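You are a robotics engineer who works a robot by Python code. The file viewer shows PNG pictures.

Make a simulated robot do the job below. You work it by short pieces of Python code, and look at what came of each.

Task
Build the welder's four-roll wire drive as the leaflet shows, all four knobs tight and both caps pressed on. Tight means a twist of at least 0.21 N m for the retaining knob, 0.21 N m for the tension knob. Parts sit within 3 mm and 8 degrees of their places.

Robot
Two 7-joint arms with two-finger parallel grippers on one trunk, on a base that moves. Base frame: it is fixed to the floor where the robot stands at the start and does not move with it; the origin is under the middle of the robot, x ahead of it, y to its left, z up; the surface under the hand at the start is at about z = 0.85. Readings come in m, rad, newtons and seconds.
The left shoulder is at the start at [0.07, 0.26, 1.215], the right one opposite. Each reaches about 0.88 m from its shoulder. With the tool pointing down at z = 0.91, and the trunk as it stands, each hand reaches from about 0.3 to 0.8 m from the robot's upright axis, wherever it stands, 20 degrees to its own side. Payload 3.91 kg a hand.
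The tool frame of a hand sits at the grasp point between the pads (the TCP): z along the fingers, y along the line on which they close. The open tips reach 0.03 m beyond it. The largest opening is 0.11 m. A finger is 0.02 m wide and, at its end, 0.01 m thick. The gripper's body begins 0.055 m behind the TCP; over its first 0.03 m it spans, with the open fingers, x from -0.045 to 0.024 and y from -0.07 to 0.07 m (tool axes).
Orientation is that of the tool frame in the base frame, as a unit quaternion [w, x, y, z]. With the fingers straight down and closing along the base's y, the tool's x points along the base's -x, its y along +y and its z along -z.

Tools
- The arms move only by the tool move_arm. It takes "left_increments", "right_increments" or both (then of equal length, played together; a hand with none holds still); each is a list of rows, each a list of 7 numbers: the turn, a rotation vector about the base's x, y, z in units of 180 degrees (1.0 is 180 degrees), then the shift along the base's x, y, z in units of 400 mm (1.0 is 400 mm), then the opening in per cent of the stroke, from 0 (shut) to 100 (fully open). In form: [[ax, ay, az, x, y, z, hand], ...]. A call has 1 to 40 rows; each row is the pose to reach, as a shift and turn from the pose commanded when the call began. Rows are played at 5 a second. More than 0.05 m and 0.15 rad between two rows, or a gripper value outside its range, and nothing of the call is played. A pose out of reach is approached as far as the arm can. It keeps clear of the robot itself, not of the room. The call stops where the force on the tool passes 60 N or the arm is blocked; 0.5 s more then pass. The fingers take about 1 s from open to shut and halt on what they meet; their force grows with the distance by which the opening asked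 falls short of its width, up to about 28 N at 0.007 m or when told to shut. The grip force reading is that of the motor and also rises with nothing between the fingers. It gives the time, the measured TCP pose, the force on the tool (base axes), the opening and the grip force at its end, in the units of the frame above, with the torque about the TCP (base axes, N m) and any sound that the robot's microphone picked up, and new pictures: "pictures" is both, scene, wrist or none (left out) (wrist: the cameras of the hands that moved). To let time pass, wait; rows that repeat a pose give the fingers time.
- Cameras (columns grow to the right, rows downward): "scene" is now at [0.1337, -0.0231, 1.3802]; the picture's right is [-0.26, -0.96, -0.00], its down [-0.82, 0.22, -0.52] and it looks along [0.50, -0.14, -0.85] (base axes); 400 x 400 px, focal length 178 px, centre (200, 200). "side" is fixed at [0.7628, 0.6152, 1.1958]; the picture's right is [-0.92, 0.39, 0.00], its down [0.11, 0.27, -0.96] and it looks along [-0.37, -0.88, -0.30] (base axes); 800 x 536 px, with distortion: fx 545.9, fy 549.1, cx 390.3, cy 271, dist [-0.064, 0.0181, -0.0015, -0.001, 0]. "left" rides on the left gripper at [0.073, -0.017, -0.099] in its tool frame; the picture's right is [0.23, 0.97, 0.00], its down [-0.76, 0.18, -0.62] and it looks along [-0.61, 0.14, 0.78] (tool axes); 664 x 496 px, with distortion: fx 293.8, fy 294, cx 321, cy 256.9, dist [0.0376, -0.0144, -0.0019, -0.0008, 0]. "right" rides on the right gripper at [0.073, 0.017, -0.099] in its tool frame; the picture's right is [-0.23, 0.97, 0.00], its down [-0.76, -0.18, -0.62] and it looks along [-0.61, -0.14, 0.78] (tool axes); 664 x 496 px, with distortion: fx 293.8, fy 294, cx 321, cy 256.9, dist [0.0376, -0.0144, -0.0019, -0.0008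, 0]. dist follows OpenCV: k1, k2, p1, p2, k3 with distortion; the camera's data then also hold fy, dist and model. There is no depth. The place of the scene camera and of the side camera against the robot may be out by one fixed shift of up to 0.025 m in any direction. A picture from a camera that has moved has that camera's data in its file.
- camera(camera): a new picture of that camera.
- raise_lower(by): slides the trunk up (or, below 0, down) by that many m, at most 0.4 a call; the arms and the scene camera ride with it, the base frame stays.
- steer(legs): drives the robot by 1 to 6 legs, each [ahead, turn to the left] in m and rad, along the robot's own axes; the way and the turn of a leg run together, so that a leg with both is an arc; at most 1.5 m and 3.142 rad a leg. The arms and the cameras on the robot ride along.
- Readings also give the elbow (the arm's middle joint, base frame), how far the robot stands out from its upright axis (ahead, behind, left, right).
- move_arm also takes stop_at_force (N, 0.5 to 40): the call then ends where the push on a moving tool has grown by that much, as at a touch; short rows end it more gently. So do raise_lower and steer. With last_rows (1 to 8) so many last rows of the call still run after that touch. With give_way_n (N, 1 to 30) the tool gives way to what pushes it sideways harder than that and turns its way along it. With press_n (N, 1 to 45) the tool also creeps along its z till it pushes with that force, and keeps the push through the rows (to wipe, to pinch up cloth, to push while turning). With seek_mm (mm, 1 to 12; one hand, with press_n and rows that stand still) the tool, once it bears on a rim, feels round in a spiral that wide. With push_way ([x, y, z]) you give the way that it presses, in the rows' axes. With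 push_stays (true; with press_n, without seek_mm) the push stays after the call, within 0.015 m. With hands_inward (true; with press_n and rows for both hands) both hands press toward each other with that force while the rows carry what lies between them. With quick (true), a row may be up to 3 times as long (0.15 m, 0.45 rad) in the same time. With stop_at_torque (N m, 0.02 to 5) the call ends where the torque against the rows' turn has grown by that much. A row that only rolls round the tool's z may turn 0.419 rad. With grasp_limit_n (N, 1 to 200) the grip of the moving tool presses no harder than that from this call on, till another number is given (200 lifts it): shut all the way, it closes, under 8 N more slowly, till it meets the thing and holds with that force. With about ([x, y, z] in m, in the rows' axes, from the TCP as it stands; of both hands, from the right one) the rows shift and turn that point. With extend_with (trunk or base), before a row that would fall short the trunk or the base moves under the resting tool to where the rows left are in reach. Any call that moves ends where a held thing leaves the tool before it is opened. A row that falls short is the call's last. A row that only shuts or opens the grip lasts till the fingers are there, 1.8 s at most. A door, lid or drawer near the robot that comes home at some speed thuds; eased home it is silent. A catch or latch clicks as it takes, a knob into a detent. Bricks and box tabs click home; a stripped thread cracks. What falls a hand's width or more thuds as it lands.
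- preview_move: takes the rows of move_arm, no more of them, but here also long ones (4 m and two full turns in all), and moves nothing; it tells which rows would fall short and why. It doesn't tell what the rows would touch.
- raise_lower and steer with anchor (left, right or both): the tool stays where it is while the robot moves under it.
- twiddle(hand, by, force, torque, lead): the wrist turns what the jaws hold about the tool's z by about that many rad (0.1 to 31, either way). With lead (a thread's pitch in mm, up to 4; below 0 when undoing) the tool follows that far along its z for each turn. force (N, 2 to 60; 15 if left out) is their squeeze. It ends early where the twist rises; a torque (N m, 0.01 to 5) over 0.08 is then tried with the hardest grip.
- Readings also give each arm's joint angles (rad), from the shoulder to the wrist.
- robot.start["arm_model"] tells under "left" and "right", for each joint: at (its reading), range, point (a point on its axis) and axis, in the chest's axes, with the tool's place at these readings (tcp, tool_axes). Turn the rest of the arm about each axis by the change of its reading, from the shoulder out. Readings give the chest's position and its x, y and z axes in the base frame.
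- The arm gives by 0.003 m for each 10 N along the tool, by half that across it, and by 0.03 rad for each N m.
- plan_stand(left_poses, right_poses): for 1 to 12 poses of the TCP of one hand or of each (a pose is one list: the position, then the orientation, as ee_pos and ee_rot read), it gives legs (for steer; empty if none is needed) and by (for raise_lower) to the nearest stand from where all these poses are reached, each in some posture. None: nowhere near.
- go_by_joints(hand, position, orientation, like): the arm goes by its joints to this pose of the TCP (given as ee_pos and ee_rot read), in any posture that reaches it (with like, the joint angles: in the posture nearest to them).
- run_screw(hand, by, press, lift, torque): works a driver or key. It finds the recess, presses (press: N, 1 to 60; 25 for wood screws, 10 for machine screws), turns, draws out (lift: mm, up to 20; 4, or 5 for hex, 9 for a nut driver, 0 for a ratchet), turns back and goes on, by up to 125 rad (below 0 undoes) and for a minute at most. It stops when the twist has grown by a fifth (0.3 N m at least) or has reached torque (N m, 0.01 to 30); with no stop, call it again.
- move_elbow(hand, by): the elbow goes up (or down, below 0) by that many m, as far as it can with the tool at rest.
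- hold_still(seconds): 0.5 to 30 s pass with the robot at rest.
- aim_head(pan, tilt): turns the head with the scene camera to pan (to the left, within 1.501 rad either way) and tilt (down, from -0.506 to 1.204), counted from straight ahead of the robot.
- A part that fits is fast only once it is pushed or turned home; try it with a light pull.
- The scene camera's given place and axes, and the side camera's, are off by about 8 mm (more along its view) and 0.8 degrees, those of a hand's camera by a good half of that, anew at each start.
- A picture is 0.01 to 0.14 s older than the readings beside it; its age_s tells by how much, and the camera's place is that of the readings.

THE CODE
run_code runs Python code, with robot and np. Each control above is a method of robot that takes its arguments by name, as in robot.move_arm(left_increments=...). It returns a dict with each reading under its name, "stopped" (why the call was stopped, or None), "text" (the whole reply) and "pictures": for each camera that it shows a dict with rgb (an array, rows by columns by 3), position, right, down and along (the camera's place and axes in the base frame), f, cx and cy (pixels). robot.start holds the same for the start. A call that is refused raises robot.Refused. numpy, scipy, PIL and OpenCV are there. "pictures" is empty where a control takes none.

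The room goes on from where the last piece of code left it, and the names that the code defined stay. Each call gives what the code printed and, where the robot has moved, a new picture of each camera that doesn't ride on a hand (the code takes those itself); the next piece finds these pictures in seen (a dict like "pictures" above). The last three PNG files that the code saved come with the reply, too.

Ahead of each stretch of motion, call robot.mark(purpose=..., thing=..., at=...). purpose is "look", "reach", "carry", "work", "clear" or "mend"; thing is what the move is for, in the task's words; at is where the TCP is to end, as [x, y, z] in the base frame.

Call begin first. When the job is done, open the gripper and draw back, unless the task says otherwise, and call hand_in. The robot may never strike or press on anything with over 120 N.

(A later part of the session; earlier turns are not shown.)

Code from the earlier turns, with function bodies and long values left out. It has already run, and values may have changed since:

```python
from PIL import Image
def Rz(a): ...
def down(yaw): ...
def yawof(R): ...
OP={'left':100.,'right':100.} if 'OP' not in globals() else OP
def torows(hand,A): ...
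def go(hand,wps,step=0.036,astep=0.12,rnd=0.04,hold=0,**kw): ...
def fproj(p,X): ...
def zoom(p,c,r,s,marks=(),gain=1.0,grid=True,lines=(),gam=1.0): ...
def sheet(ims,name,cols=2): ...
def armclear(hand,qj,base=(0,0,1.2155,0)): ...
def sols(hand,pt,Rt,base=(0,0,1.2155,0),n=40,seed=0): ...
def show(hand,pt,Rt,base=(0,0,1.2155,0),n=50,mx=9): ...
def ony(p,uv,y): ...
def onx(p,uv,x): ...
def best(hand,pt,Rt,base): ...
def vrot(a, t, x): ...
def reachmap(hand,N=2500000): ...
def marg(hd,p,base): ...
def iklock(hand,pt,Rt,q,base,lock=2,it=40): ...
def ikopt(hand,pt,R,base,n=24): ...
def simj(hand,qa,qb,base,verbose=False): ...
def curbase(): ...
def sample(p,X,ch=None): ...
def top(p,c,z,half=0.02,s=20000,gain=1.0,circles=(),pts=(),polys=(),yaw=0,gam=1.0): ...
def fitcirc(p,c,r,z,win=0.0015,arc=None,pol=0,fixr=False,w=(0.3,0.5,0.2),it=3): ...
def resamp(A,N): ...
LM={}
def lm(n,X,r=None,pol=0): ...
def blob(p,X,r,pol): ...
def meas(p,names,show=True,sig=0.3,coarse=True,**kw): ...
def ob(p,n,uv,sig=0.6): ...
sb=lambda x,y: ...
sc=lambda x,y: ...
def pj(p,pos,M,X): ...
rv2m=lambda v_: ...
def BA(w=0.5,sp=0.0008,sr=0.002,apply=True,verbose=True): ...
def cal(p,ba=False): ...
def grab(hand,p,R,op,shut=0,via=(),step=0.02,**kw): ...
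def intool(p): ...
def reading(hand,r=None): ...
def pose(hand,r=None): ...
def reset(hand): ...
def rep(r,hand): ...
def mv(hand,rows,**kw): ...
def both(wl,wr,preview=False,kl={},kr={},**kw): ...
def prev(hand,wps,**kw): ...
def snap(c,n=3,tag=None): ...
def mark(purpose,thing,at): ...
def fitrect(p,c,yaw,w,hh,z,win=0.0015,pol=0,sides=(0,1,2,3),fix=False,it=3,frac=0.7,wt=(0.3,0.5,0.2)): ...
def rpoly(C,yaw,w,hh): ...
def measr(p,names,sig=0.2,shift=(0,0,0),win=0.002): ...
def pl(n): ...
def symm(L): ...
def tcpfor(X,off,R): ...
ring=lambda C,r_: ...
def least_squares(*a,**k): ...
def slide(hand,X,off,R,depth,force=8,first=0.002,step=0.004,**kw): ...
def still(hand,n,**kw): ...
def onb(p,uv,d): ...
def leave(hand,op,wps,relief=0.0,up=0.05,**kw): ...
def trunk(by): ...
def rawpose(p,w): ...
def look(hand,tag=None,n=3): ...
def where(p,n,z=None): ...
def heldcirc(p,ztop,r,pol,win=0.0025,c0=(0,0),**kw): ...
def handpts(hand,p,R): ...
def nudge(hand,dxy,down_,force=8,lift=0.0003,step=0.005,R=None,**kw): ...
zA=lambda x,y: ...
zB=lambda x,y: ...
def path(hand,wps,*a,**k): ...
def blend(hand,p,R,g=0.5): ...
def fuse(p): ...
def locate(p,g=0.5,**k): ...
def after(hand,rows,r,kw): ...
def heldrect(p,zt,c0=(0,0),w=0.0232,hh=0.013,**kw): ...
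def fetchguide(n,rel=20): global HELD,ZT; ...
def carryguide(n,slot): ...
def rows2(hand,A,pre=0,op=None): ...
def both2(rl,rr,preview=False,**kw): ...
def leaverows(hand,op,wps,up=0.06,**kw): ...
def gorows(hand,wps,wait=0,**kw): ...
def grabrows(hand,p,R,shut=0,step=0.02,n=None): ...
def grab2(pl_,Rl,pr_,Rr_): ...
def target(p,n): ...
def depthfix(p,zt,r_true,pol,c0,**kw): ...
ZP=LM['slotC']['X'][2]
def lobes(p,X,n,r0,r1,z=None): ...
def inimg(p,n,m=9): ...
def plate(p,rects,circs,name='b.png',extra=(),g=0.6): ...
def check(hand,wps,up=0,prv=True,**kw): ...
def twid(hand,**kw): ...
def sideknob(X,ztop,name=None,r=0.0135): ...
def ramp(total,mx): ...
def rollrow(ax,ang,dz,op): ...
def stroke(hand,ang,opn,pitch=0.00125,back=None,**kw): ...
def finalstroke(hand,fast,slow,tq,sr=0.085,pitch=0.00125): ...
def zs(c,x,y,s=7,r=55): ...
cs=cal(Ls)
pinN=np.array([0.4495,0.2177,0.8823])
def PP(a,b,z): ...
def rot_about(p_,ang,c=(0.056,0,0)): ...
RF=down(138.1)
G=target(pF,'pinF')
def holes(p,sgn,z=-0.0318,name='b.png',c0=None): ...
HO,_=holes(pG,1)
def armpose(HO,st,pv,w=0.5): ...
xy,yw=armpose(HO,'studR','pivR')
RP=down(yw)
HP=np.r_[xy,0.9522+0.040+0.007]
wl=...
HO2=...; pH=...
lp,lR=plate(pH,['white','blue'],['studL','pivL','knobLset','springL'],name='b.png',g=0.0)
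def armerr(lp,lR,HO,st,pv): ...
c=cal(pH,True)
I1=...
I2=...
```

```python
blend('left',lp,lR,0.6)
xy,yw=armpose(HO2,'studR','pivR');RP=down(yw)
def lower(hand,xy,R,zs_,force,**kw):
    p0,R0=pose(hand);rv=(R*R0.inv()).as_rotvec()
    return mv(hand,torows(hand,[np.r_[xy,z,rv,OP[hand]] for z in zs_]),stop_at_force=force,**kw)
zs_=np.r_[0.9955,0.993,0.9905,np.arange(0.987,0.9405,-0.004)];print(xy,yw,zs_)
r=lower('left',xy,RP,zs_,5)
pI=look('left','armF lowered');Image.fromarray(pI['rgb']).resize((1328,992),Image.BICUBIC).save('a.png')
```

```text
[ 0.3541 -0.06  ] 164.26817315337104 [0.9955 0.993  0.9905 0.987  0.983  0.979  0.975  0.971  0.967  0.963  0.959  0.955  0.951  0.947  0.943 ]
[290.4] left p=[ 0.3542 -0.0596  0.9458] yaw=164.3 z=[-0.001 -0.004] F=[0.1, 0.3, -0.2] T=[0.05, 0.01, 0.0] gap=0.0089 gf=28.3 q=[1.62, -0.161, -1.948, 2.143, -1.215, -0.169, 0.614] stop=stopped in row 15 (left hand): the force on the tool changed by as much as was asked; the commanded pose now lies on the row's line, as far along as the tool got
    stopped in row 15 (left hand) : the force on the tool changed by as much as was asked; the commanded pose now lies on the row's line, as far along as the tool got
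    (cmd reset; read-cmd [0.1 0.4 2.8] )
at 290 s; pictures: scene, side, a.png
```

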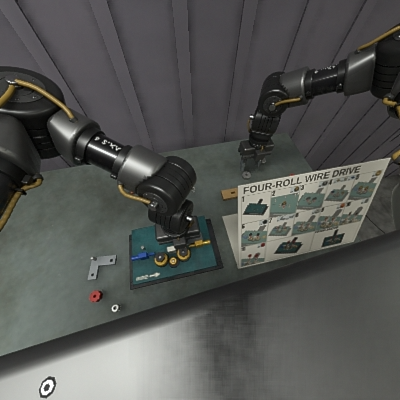

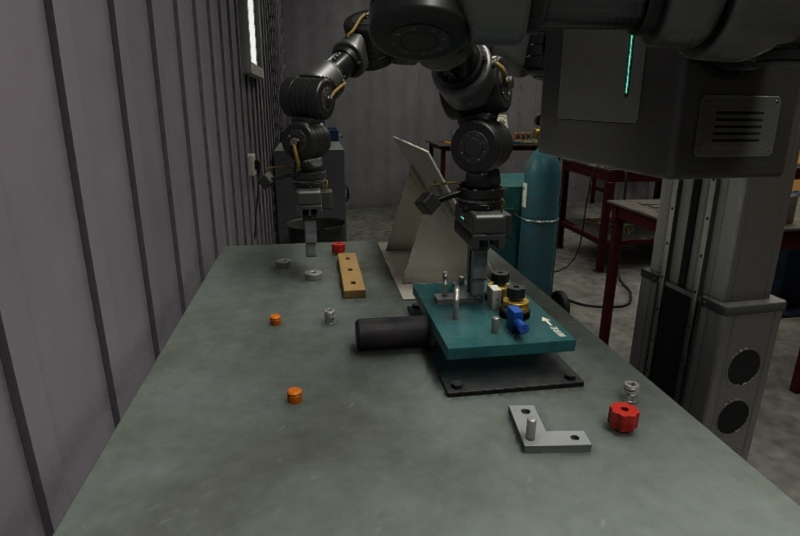

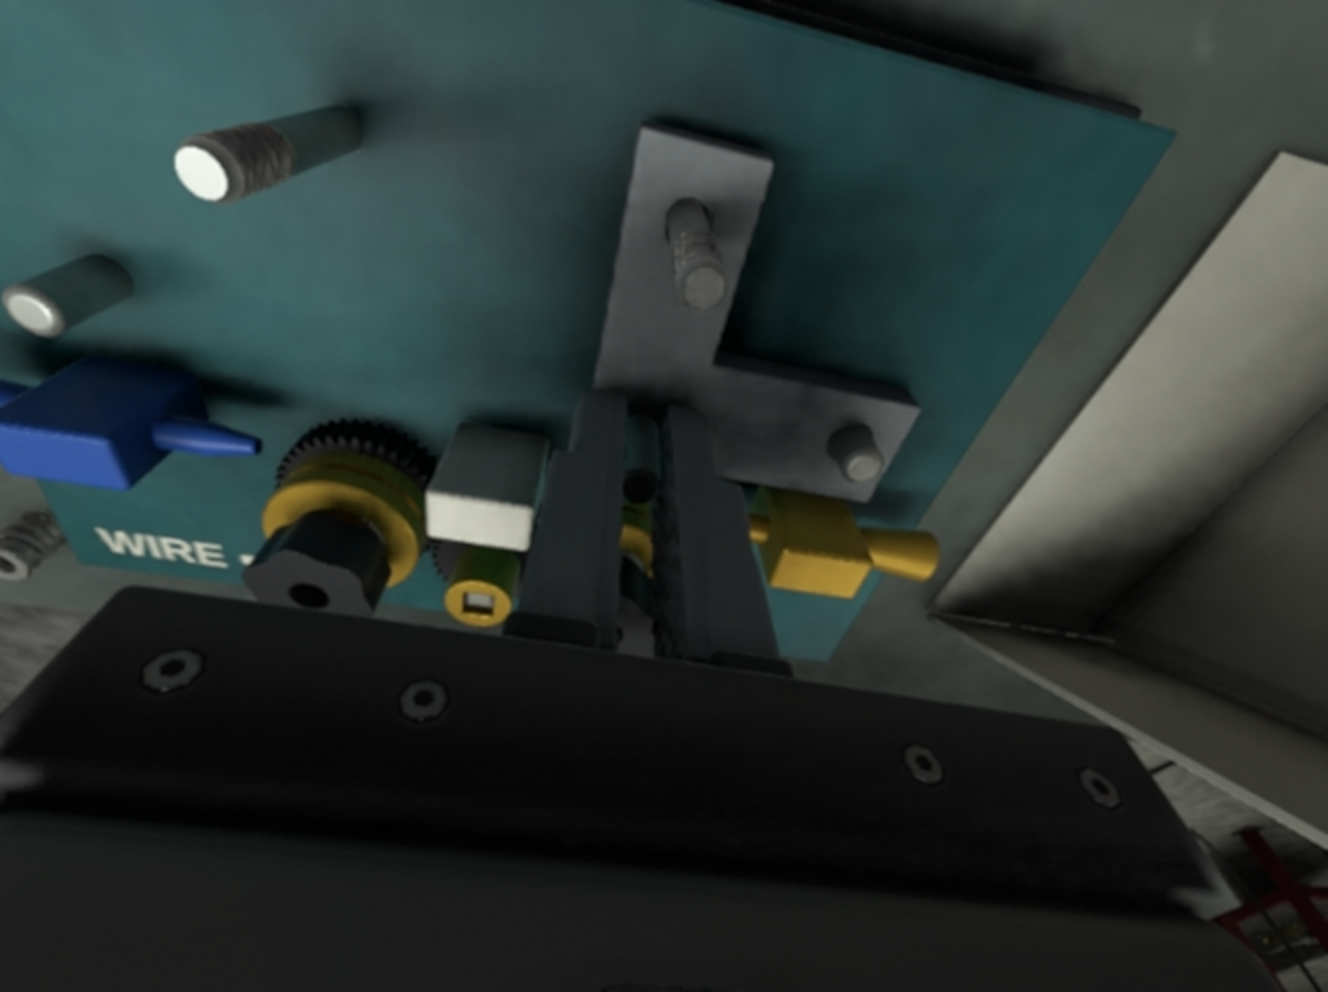

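```python
RN=down(330);HN=np.r_[pinN[:2],0.922]
wl=[(np.array([0.40,0.06,1.005]),down(232),None),(HN+[-0.003,-0.01,0.03],down(322),26),(HN,RN,26)]
if check('left',wl,up=0.058,rnd=0.025,astep=0.14):
    mark('clear','right pressure arm',pose('left')[0]+[0,0,0.058])
    mark('reach','left pressure arm',np.r_[pinN[:2],0.89])
    r=leave('left',20,wl,up=0.058,rnd=0.025,astep=0.14)
    pN=look('left','armN low hover')
    Image.fromarray(pN['rgb']).resize((1328,992),Image.BICUBIC).save('a.png')
    lm('pinN',pinN,0.0034,1);LM['armNp']['r']=0.0055;LM['armNs']['r']=0.0046
    ims=meas(pN,['armNp','armNs','pinN'],coarse=False);sheet(ims,'b.png',4)
    for n in['armNp','armNs','pinN']: print(n,target(pN,n))
```

```text
rows 24 leaflet 0.091 arm 0.177 wall 0.393 | every row is in reach
[296.1] left p=[0.4498 0.2179 0.9226] yaw=-30.3 z=[0.001 0.002] F=[0.0, -0.2, 0.4] T=[-0.01, 0.0, 0.0] gap=0.0257 gf=0.1 q=[1.648, 0.747, -2.201, 2.363, -1.105, -0.356, 2.752] stop=None
    read-cmd [0.3 0.2 0.6] [ 1.9 -0.5 -4.7]
armNp [0.4226 0.1716 0.8582]
armNs [0.4056 0.2359 0.8582]
pinN [0.4502 0.218  0.8823]
at 296 s; pictures: scene, side, a.png, b.png
```

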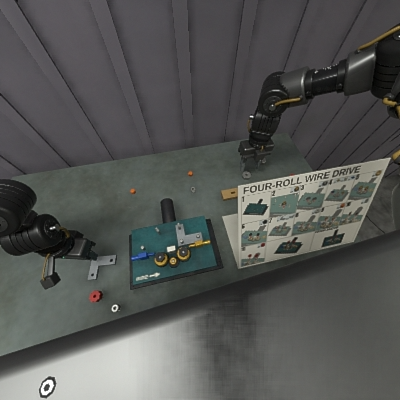

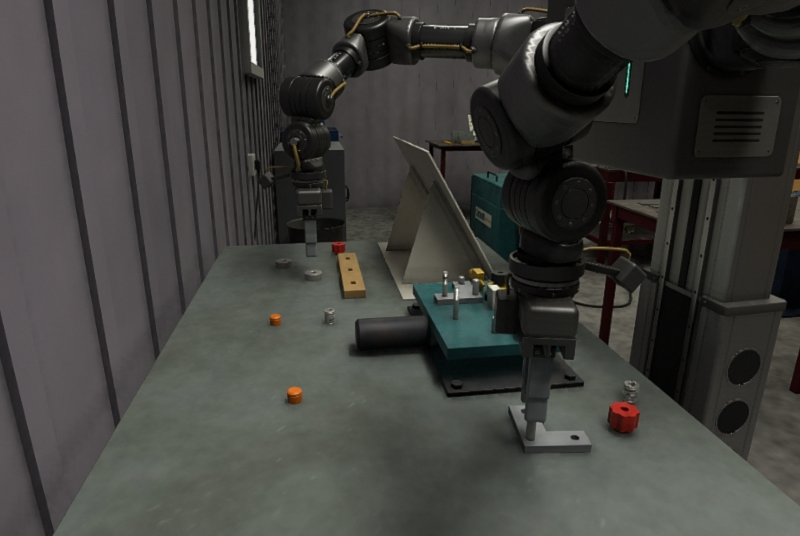

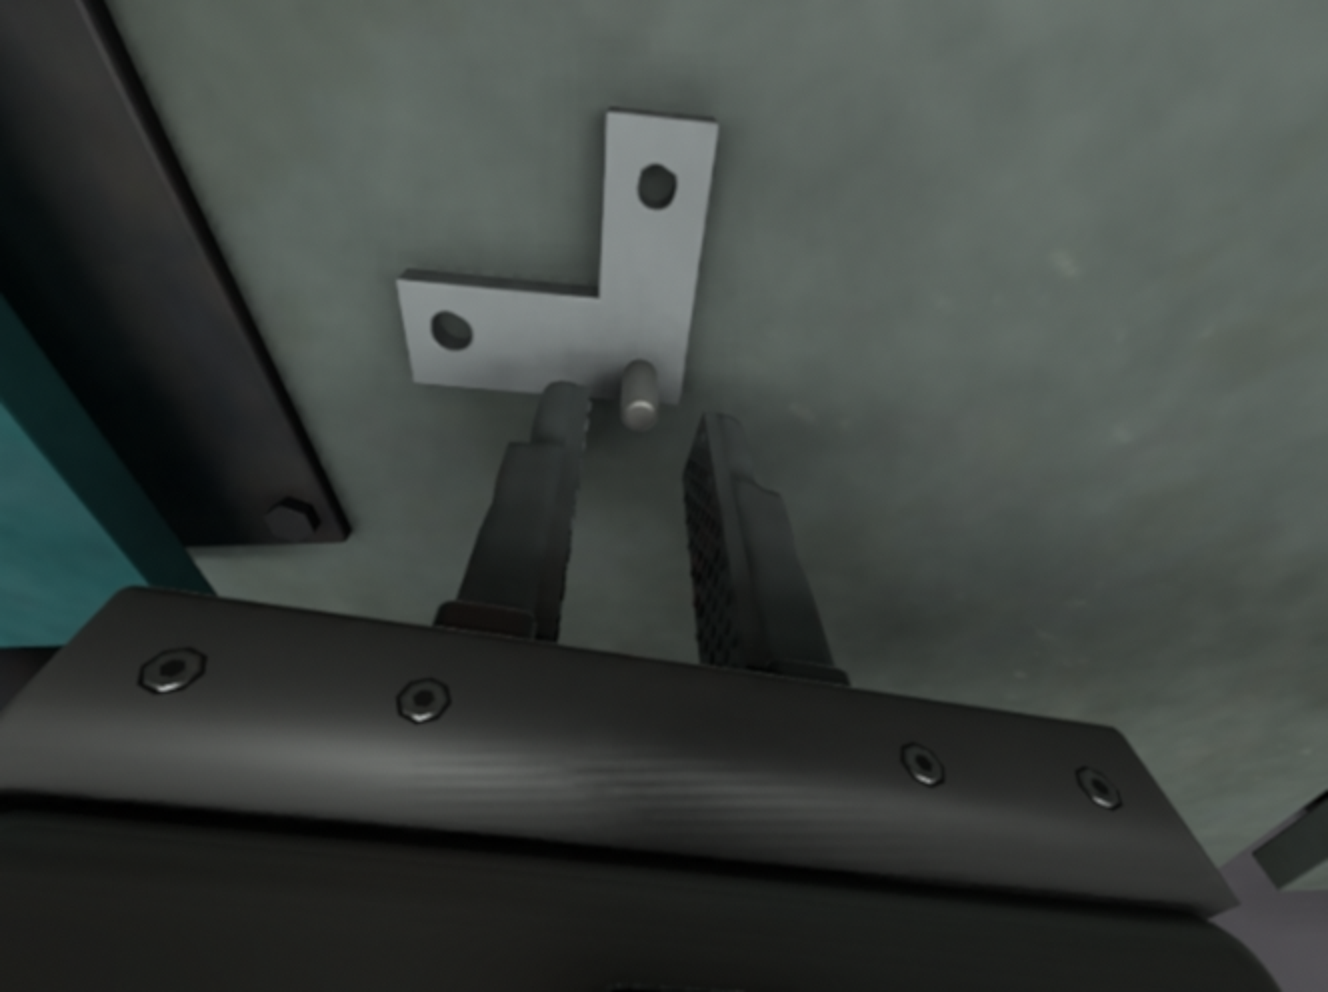

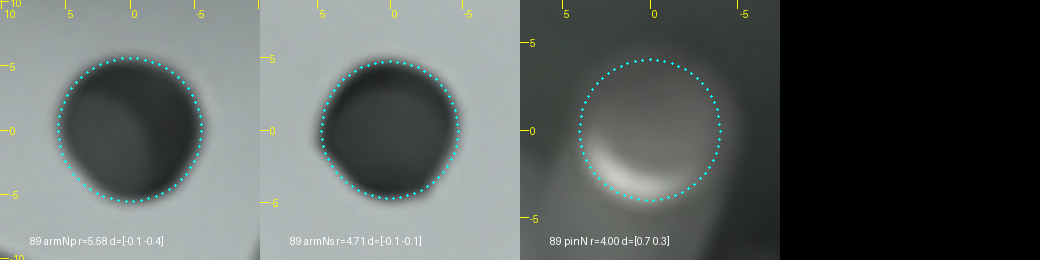

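```python
s_,p_=target(pN,'armNs'),target(pN,'armNp');d=p_-s_
# pin from the two holes (same shape as the first arm, mirrored)
ang=np.arctan2(d[1],d[0])-np.arctan2(53.3,8.7-48);GN=s_-Rz(np.degrees(ang)).apply([0.048,0,0]);print(GN,np.degrees(ang))
pR1=look('right','proll1 hover');Image.fromarray(pR1['rgb']).resize((1328,992),Image.BICUBIC).save('a.png')
lm('bore1',LM['proll1']['X'],0.0055,-1)
ims=meas(pR1,['proll1','bore1'],coarse=False)+meas(pR1,['proll2'],coarse=False);sheet(ims,'b.png',4)
for n in['proll1','bore1','proll2']: print(n,target(pR1,n))
print(pose('right')[0],yawof(pose('right')[1]))
```

```text
[0.4502 0.2183 0.8582] -201.56886835962922
proll1 [ 0.5113 -0.4285  0.8629]
bore1 [ 0.5113 -0.4284  0.8629]
proll2 [ 0.5493 -0.5378  0.8628]
[ 0.5128 -0.4289  0.9358] 165.55351918750247
at 296 s; pictures: a.png, b.png
```

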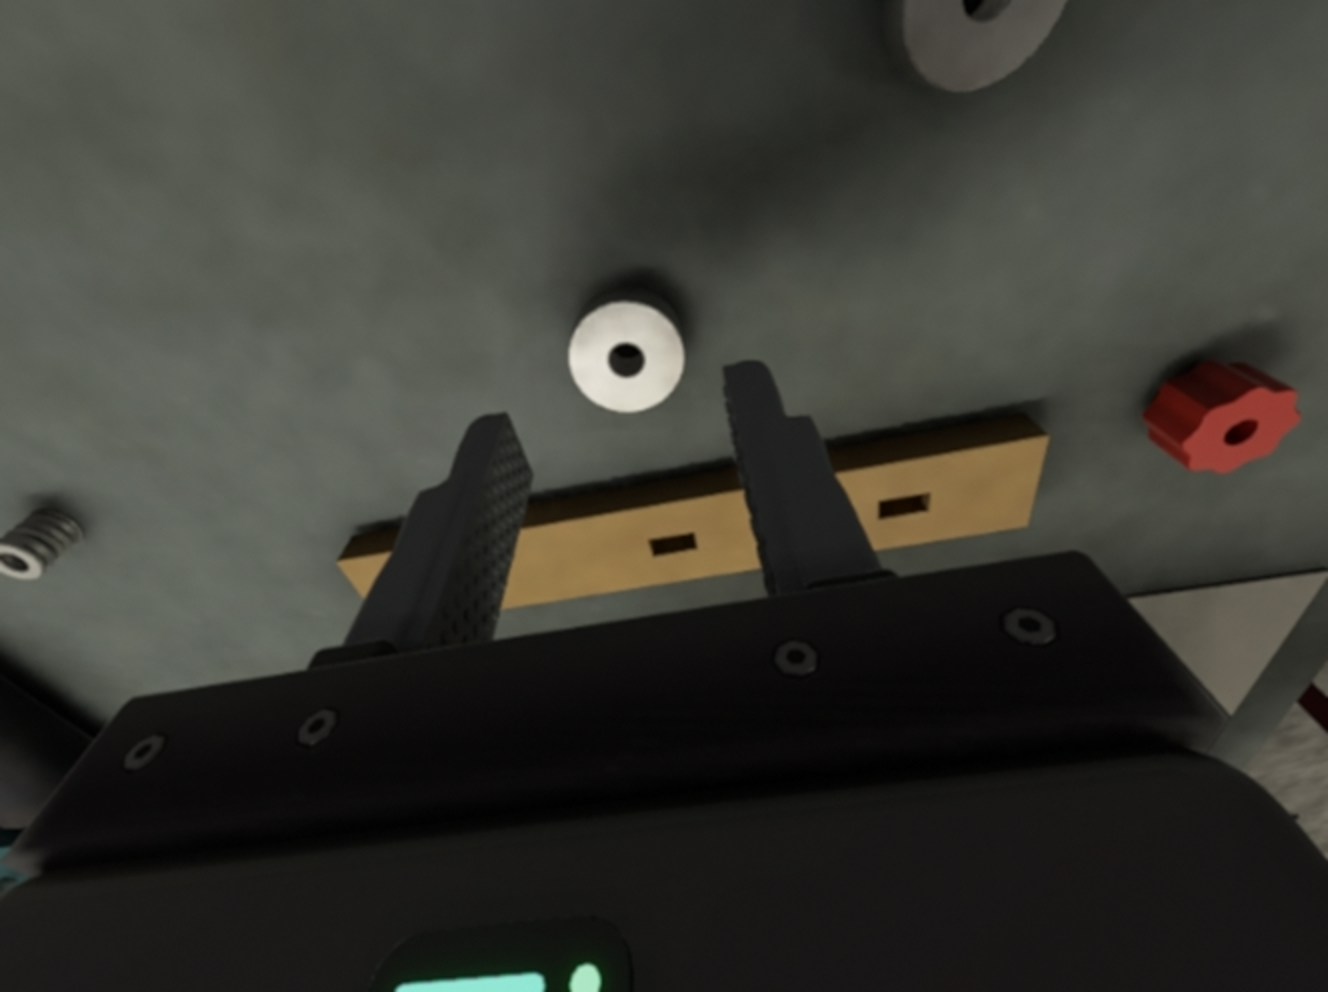

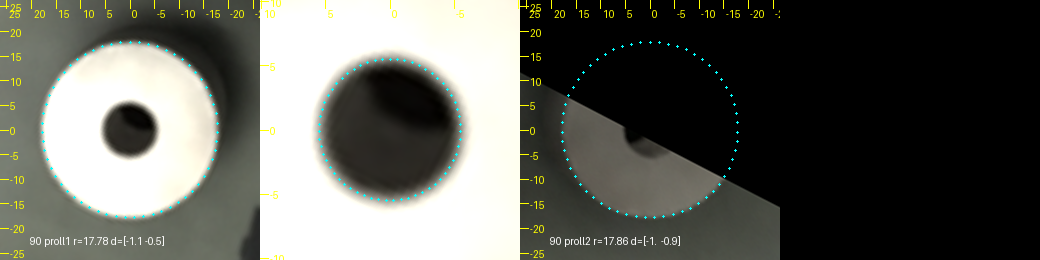

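```python
GN[2]=0.890;G1=np.array([0.5117,-0.4285,0.883])
mark('reach','left pressure arm and pressure roll',GN)
r=grab2(GN,RN,G1,down(165.5))
pG=look('left','armN gripped')
HO,_=holes(pG,-1,c0=[Rz(8.4).apply([0.048,0,0])*[1,-1,1],Rz(8.4).apply([0.0087,0.0533,0])*[1,-1,1]])
Image.fromarray(pG['rgb']).resize((1328,992),Image.BICUBIC).save('a.png')
xy,yw=armpose(HO,'studL','pivL');print(xy,yw,pl(np.r_[xy,ZP]))
```

```text
[299.1] left p=[0.4501 0.2177 0.8903] yaw=-29.7 z=[-0.001  0.002] F=[0.2, 0.0, 0.3] T=[0.02, -0.02, 0.03] gap=0.0087 gf=27.5 q=[1.513, 0.756, -2.161, 2.274, -1.094, -0.424, 2.676] stop=None
    left_mean force : [-0.15, 0.29, -0.04]
    read-cmd [-0.1 -0.6  0.3] [2.4 1.4 6. ]
[299.1] right p=[ 0.5126 -0.4282  0.8822] yaw=165.5 z=[0. 0.] F=[-0.9, -0.9, 2.5] T=[0.01, 0.01, 0.03] gap=0.0353 gf=28.1 q=[1.578, 0.635, -2.176, 1.562, -0.969, 0.012, -0.588] stop=None
    right_mean force : [-0.34, -0.2, 0.68]
    read-cmd [ 0.9  0.3 -0.8] [-0.  -0.   0.4]
stud hole [47.44 -6.91 31.8 ] pivot hole [  0.55 -53.68  31.8 ] dist 66.22 ang -135.07
[0.3711 0.0058] 157.46810092390217 [-33.91  19.12   0.  ]
at 299 s; pictures: scene, side, b.png, a.png
```

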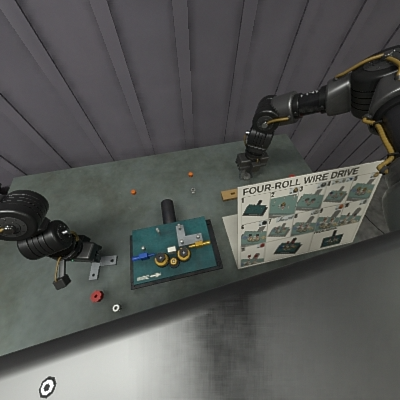

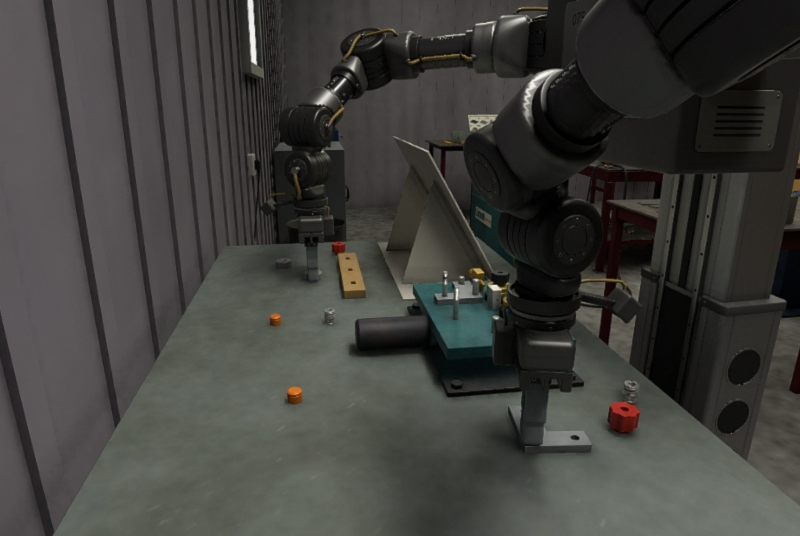

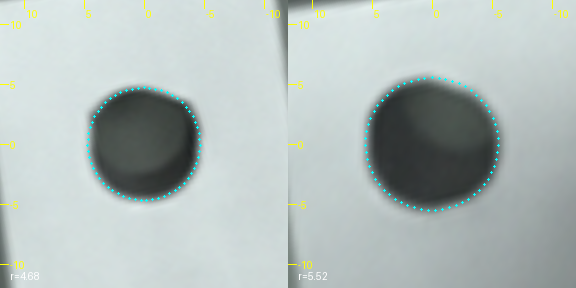

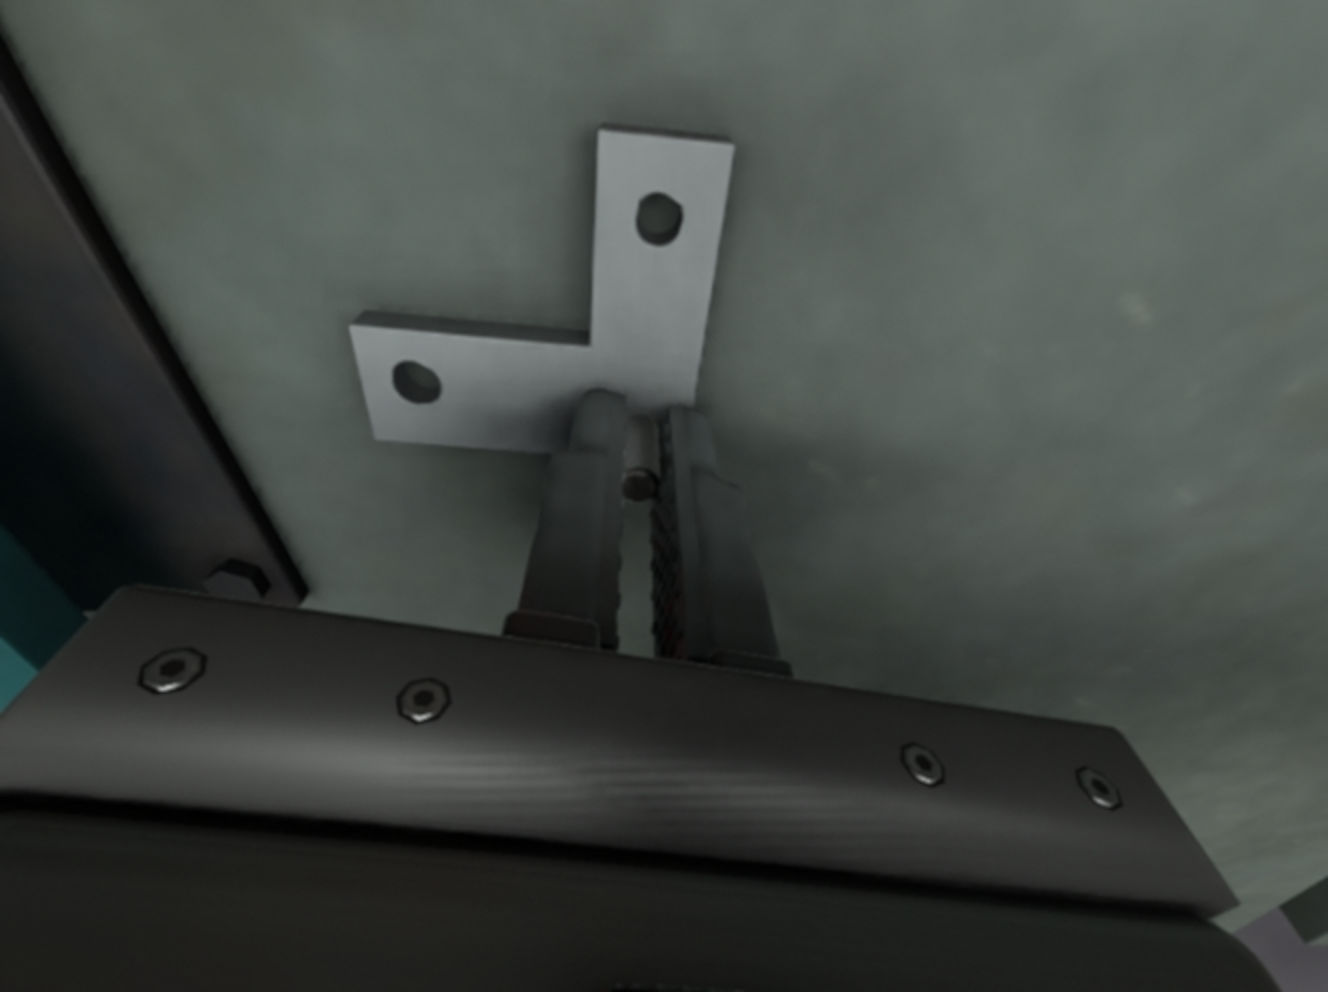

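```python
RP=down(yw);HP=np.r_[xy,0.9522+0.040+0.007]
wl=[(GN+[0,0,0.035],RN,None),(np.array([0.44,0.165,1.0]),down(272),None),(np.r_[xy+[0.008,0.025],1.016],down(168),None),(HP,RP,None)]
if check('left',wl,rnd=0.025,astep=0.14):
    mark('carry','left pressure arm',np.r_[xy,ZP+0.04])
    r=go('left',wl,rnd=0.025,astep=0.14)
    pH=look('left','armN over stud');Image.fromarray(pH['rgb']).resize((1328,992),Image.BICUBIC).save('a.png')
    HO2,ims=holes(pH,-1,c0=HO,name=None)
    lp,lR=plate(pH,[],['studR','pivR'],name='b.png',extra=ims,g=0.0)
    e=armerr(lp,lR,HO2,'studL','pivL')
```

```text
rows 24 leaflet 0.156 arm 0.250 wall 0.386 | every row is in reach
[304.4] left p=[0.3703 0.0046 0.9993] yaw=157.5 z=[ 0.002 -0.   ] F=[0.9, 0.6, -1.1] T=[-0.02, 0.04, -0.02] gap=0.0087 gf=28.5 q=[1.726, 0.014, -1.906, 2.368, -1.227, -0.124, 0.541] stop=None
    read-cmd [-0.8 -1.2  0.1] [-0.4 -2.   0.8]
stud hole [47.39 -7.03 31.8 ] pivot hole [  0.42 -53.72  31.8 ] dist 66.23 ang -135.17
located-cmd [ 0.38  0.21 -0.15  0.28  0.04 -0.57] res {'studR': [0.1, -0.1], 'pivR': [-0.2, 0.1]}
off stud [ 0.42 -0.35 15.29] off pivot [ 0.49 -0.73 41.64]
at 304 s; pictures: scene, side, a.png, b.png
```

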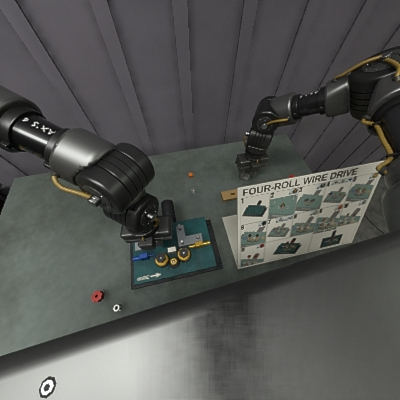

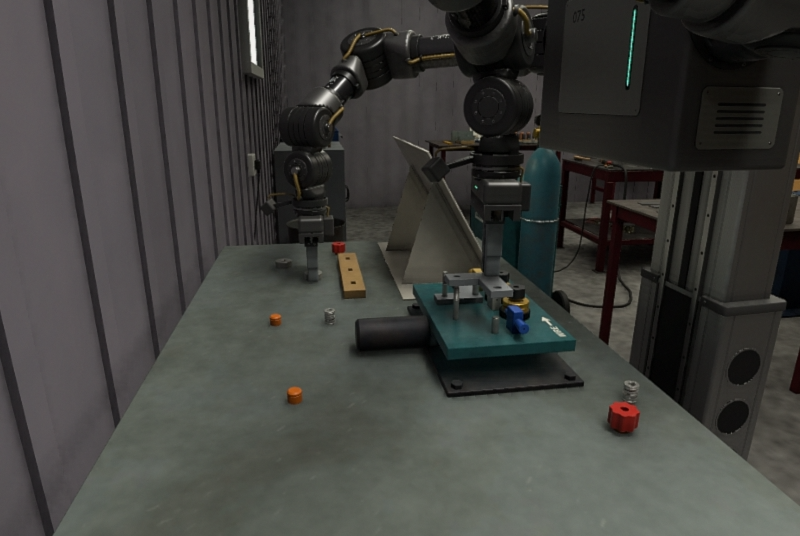

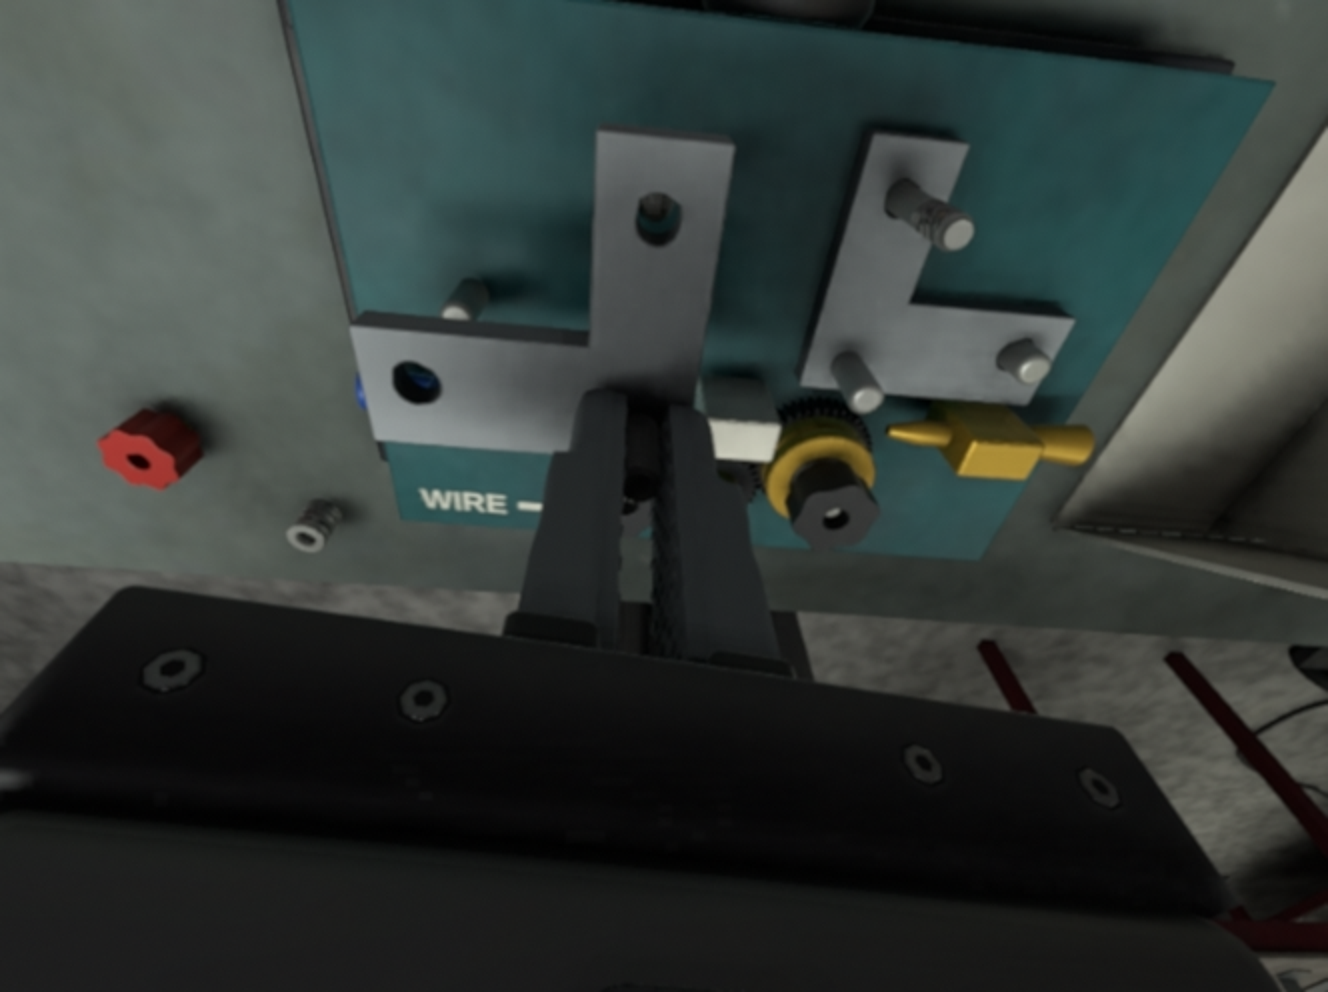

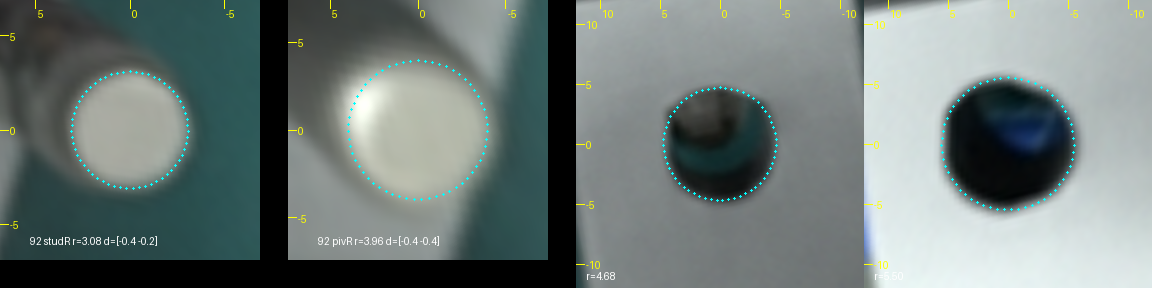

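```python
lp,lR=plate(pH,[],['studR','pivR','springL','redL'],name='b.png',g=0.0)
e=armerr(lp,lR,HO2,'studL','pivL')
c=cal(pH,True)
lm('pinR',np.r_[0.3541,-0.0600,ZP+0.0323],0.0034,1)
C,r_,e_=fitcirc(c,LM['pinR']['X'],0.0036,ZP+0.0323,pol=1,win=0.001);print(C,r_)
I1=top(c,LM['studL']['X'],0.9522,half=0.012,s=20000,gain=3,circles=[(LM['studL']['X'],0.003),(LM['studL']['X']-[0,0,0.001],0.004)])
I2=top(c,LM['pivL']['X'],0.9258,half=0.012,s=20000,gain=1.5,circles=[(LM['pivL']['X'],0.0034),(LM['pivL']['X']-[0,0,0.0016],0.005)])
X=LM['pinR']['X'];I3=top(c,X,X[2],half=0.012,s=20000,gain=1.5,circles=[(X,0.0034),(X-[0,0,0.0016],0.005)])
sheet([I1,I2,I3],'a.png',3)
```

```text
located-cmd [ 0.24  0.09 -0.19  0.85  0.49  0.57] res {'studR': [0.1, -0.2], 'pivR': [-0.3, 0.1], 'springL': [0.2, 0.1], 'redL': [-0.1, 0.0]}
off stud [ 0.27 -0.4  15.22] off pivot [ 0.27 -0.8  41.62]
[ 0.353  -0.0602  0.9362] 0.0034984524981833613
at 304 s; pictures: b.png, a.png
```

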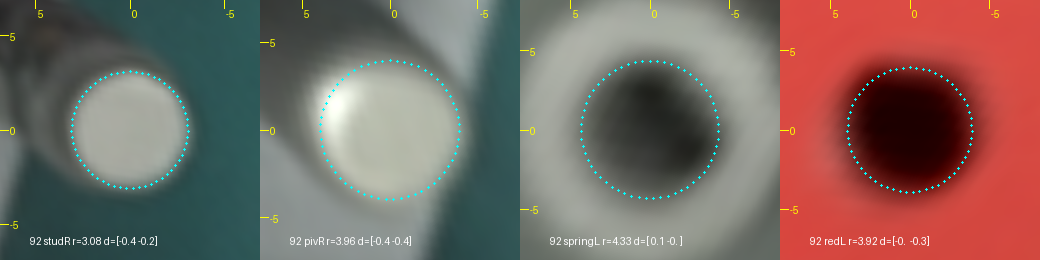

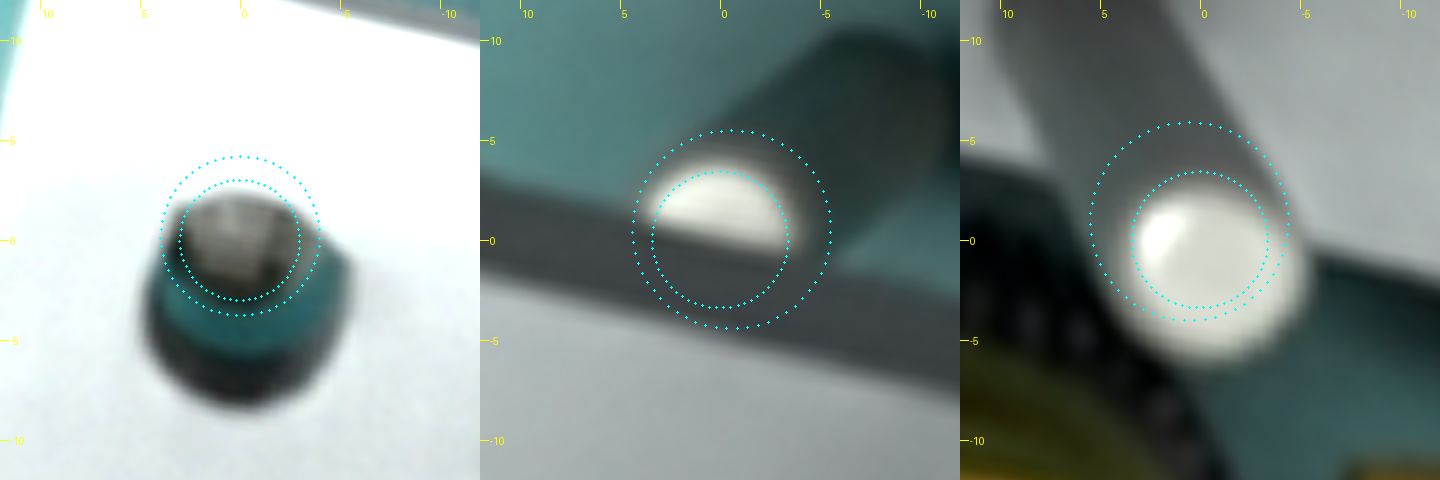

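```python
blend('left',lp,lR,0.7)
xy,yw=armpose(HO2,'studL','pivL',w=0.35);RP=down(yw);print(xy,yw,pose('left')[0])
zs_=np.r_[0.997,0.9945,0.992,0.9895,np.arange(0.986,0.9405,-0.004)]
r=lower('left',xy,RP,zs_,5)
pI=look('left','armN lowered');Image.fromarray(pI['rgb']).resize((1328,992),Image.BICUBIC).save('a.png')
```

```text
[0.3712 0.0057] 157.3673477231413 [0.3713 0.0052 0.9992]
[307.3] left p=[0.3717 0.0058 0.9669] yaw=157.2 z=[-0.002  0.002] F=[0.9, 0.4, -1.5] T=[-0.02, -0.01, -0.04] gap=0.0087 gf=27.7 q=[1.642, 0.01, -1.962, 2.321, -1.23, -0.206, 0.489] stop=stopped in row 12 (left hand): the force on the tool changed by as much as was asked; the commanded pose now lies on the row's line, as far along as the tool got
    stopped in row 12 (left hand) : the force on the tool changed by as much as was asked; the commanded pose now lies on the row's line, as far along as the tool got
    (cmd reset; read-cmd [ 0.5  0.1 24.9] )
at 307 s; pictures: scene, side, a.png
```

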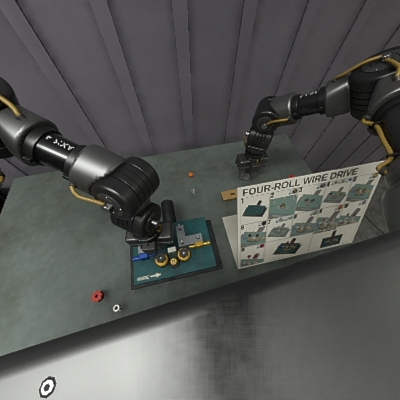

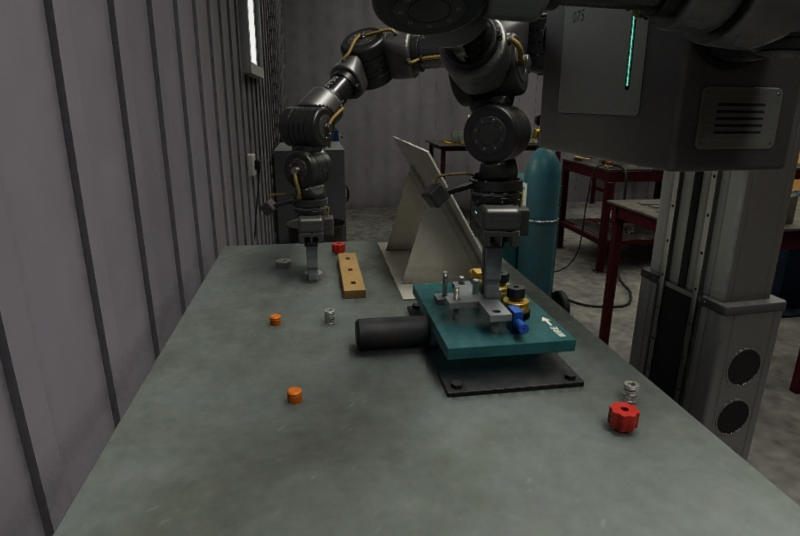

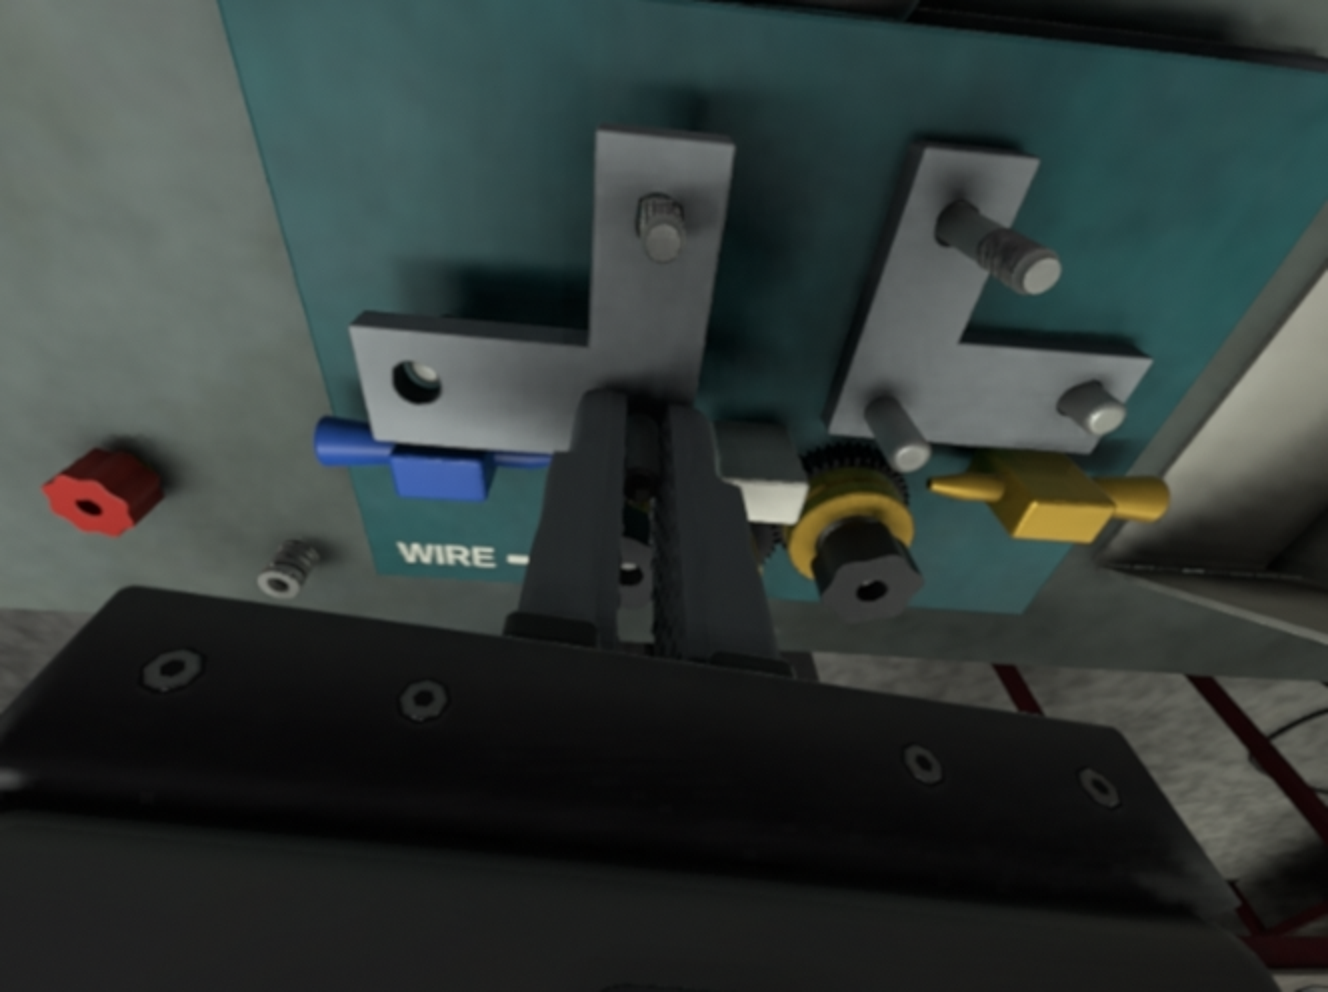

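```python
HO3,ims=holes(pI,-1,c0=HO2,name=None)
lp,lR=plate(pI,[],['studR','studL','pivR','springL','redL'],name='b.png',extra=ims,g=0.0)
e=armerr(lp,lR,HO3,'studL','pivL');print(pose('left')[0],lp,yawof(lR))
c=cal(pI,True)
Hh=lp+lR.apply(HO3[1]);X=LM['pivL']['X']
I2=top(c,X,0.9258,half=0.014,s=28000,gain=2.5,gam=0.7,circles=[(X,0.0034),(X-[0,0,0.0016],0.005)],polys=[ring(Hh,0.0055),ring(Hh-[0,0,0.008],0.0055)])
sd=snap('side',5);I3=zoom(sd,fproj(cs,X)[0],20,19,gain=2,lines=[fproj(cs,ring(X-[0,0,0.0016],0.005)),fproj(cs,ring(Hh,0.0055))])
sheet([I2,I3],'a.png',2)
```

```text
stud hole [50.49 -0.62 31.8 ] pivot hole [  0.52 -53.68  31.8 ] dist 72.88 ang -133.28
located-cmd [-0.47  0.28 -0.43  0.64  0.5   0.7 ] res {'studR': [0.2, -0.1], 'studL': [-0.1, -0.0], 'pivR': [-0.5, 0.1], 'springL': [0.2, 0.2], 'redL': [-0.0, -0.0]}
off stud [  0.1   -6.55 -17.71] off pivot [0.15 0.21 8.89]
[0.3712 0.0057 0.9669] [0.371  0.0062 0.9664] 157.18564660546105
at 307 s; pictures: a.png
```

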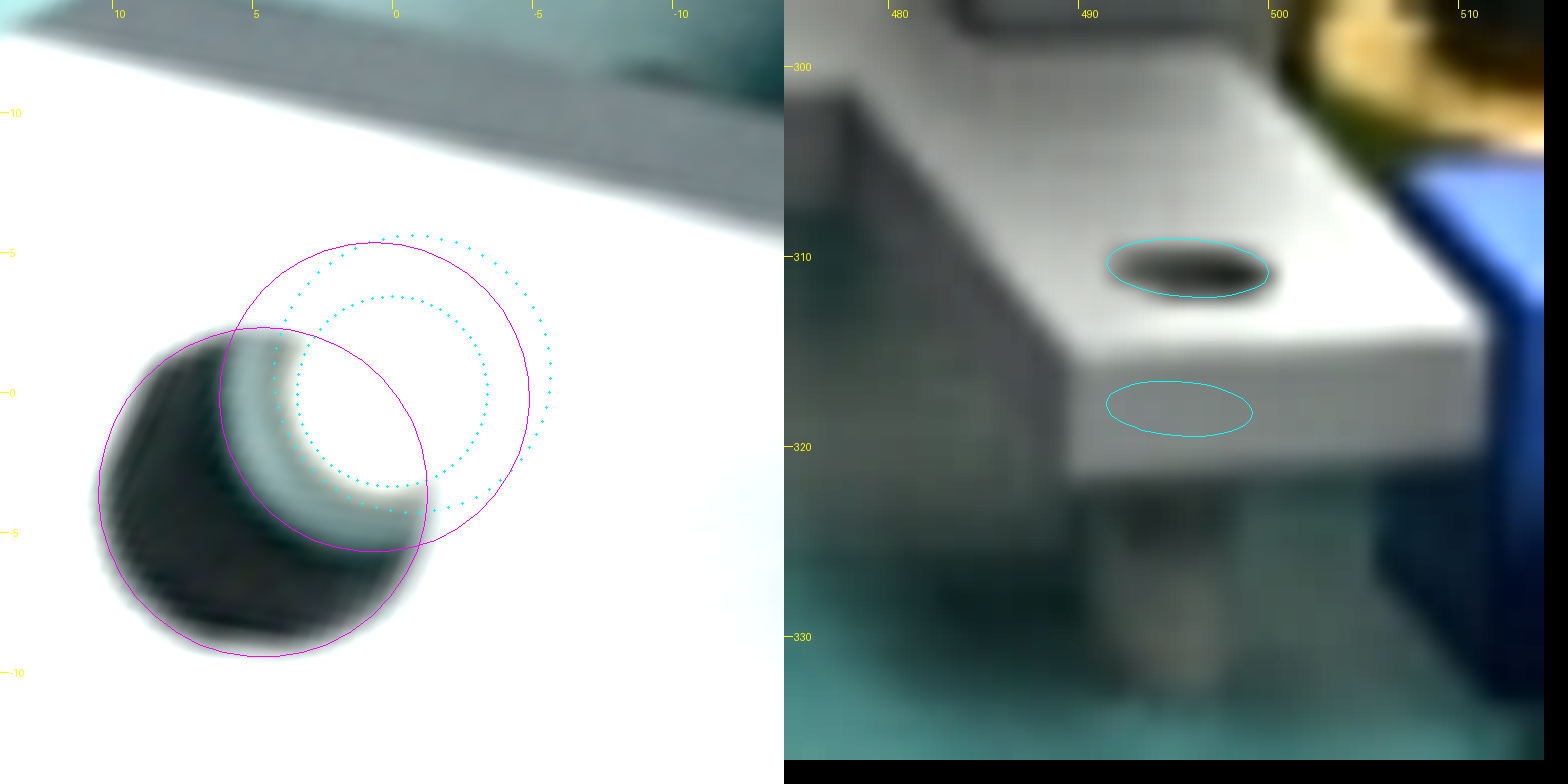

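```python
p0,R0=pose('left')
r=lower('left',p0[:2]+[-0.0001,0.0001],R0,np.r_[0.9655,0.964,0.9625,np.arange(0.9595,0.9405,-0.0035)],5)
pI=look('left','armN lowered 2');Image.fromarray(pI['rgb']).resize((1328,992),Image.BICUBIC).save('a.png')
```

```text
[309.8] left p=[0.3712 0.004  0.9459] yaw=157.2 z=[0.    0.002] F=[0.8, 0.9, 1.2] T=[-0.05, -0.06, -0.01] gap=0.0087 gf=27.2 q=[1.59, 0.007, -1.993, 2.283, -1.23, -0.255, 0.457] stop=stopped in row 9 (left hand): the force on the tool changed by as much as was asked; the commanded pose now lies on the row's line, as far along as the tool got
    stopped in row 9 (left hand) : the force on the tool changed by as much as was asked; the commanded pose now lies on the row's line, as far along as the tool got
    (cmd reset; read-cmd [ 0.1 -1.8  3.9] )
at 310 s; pictures: scene, side, a.png
```

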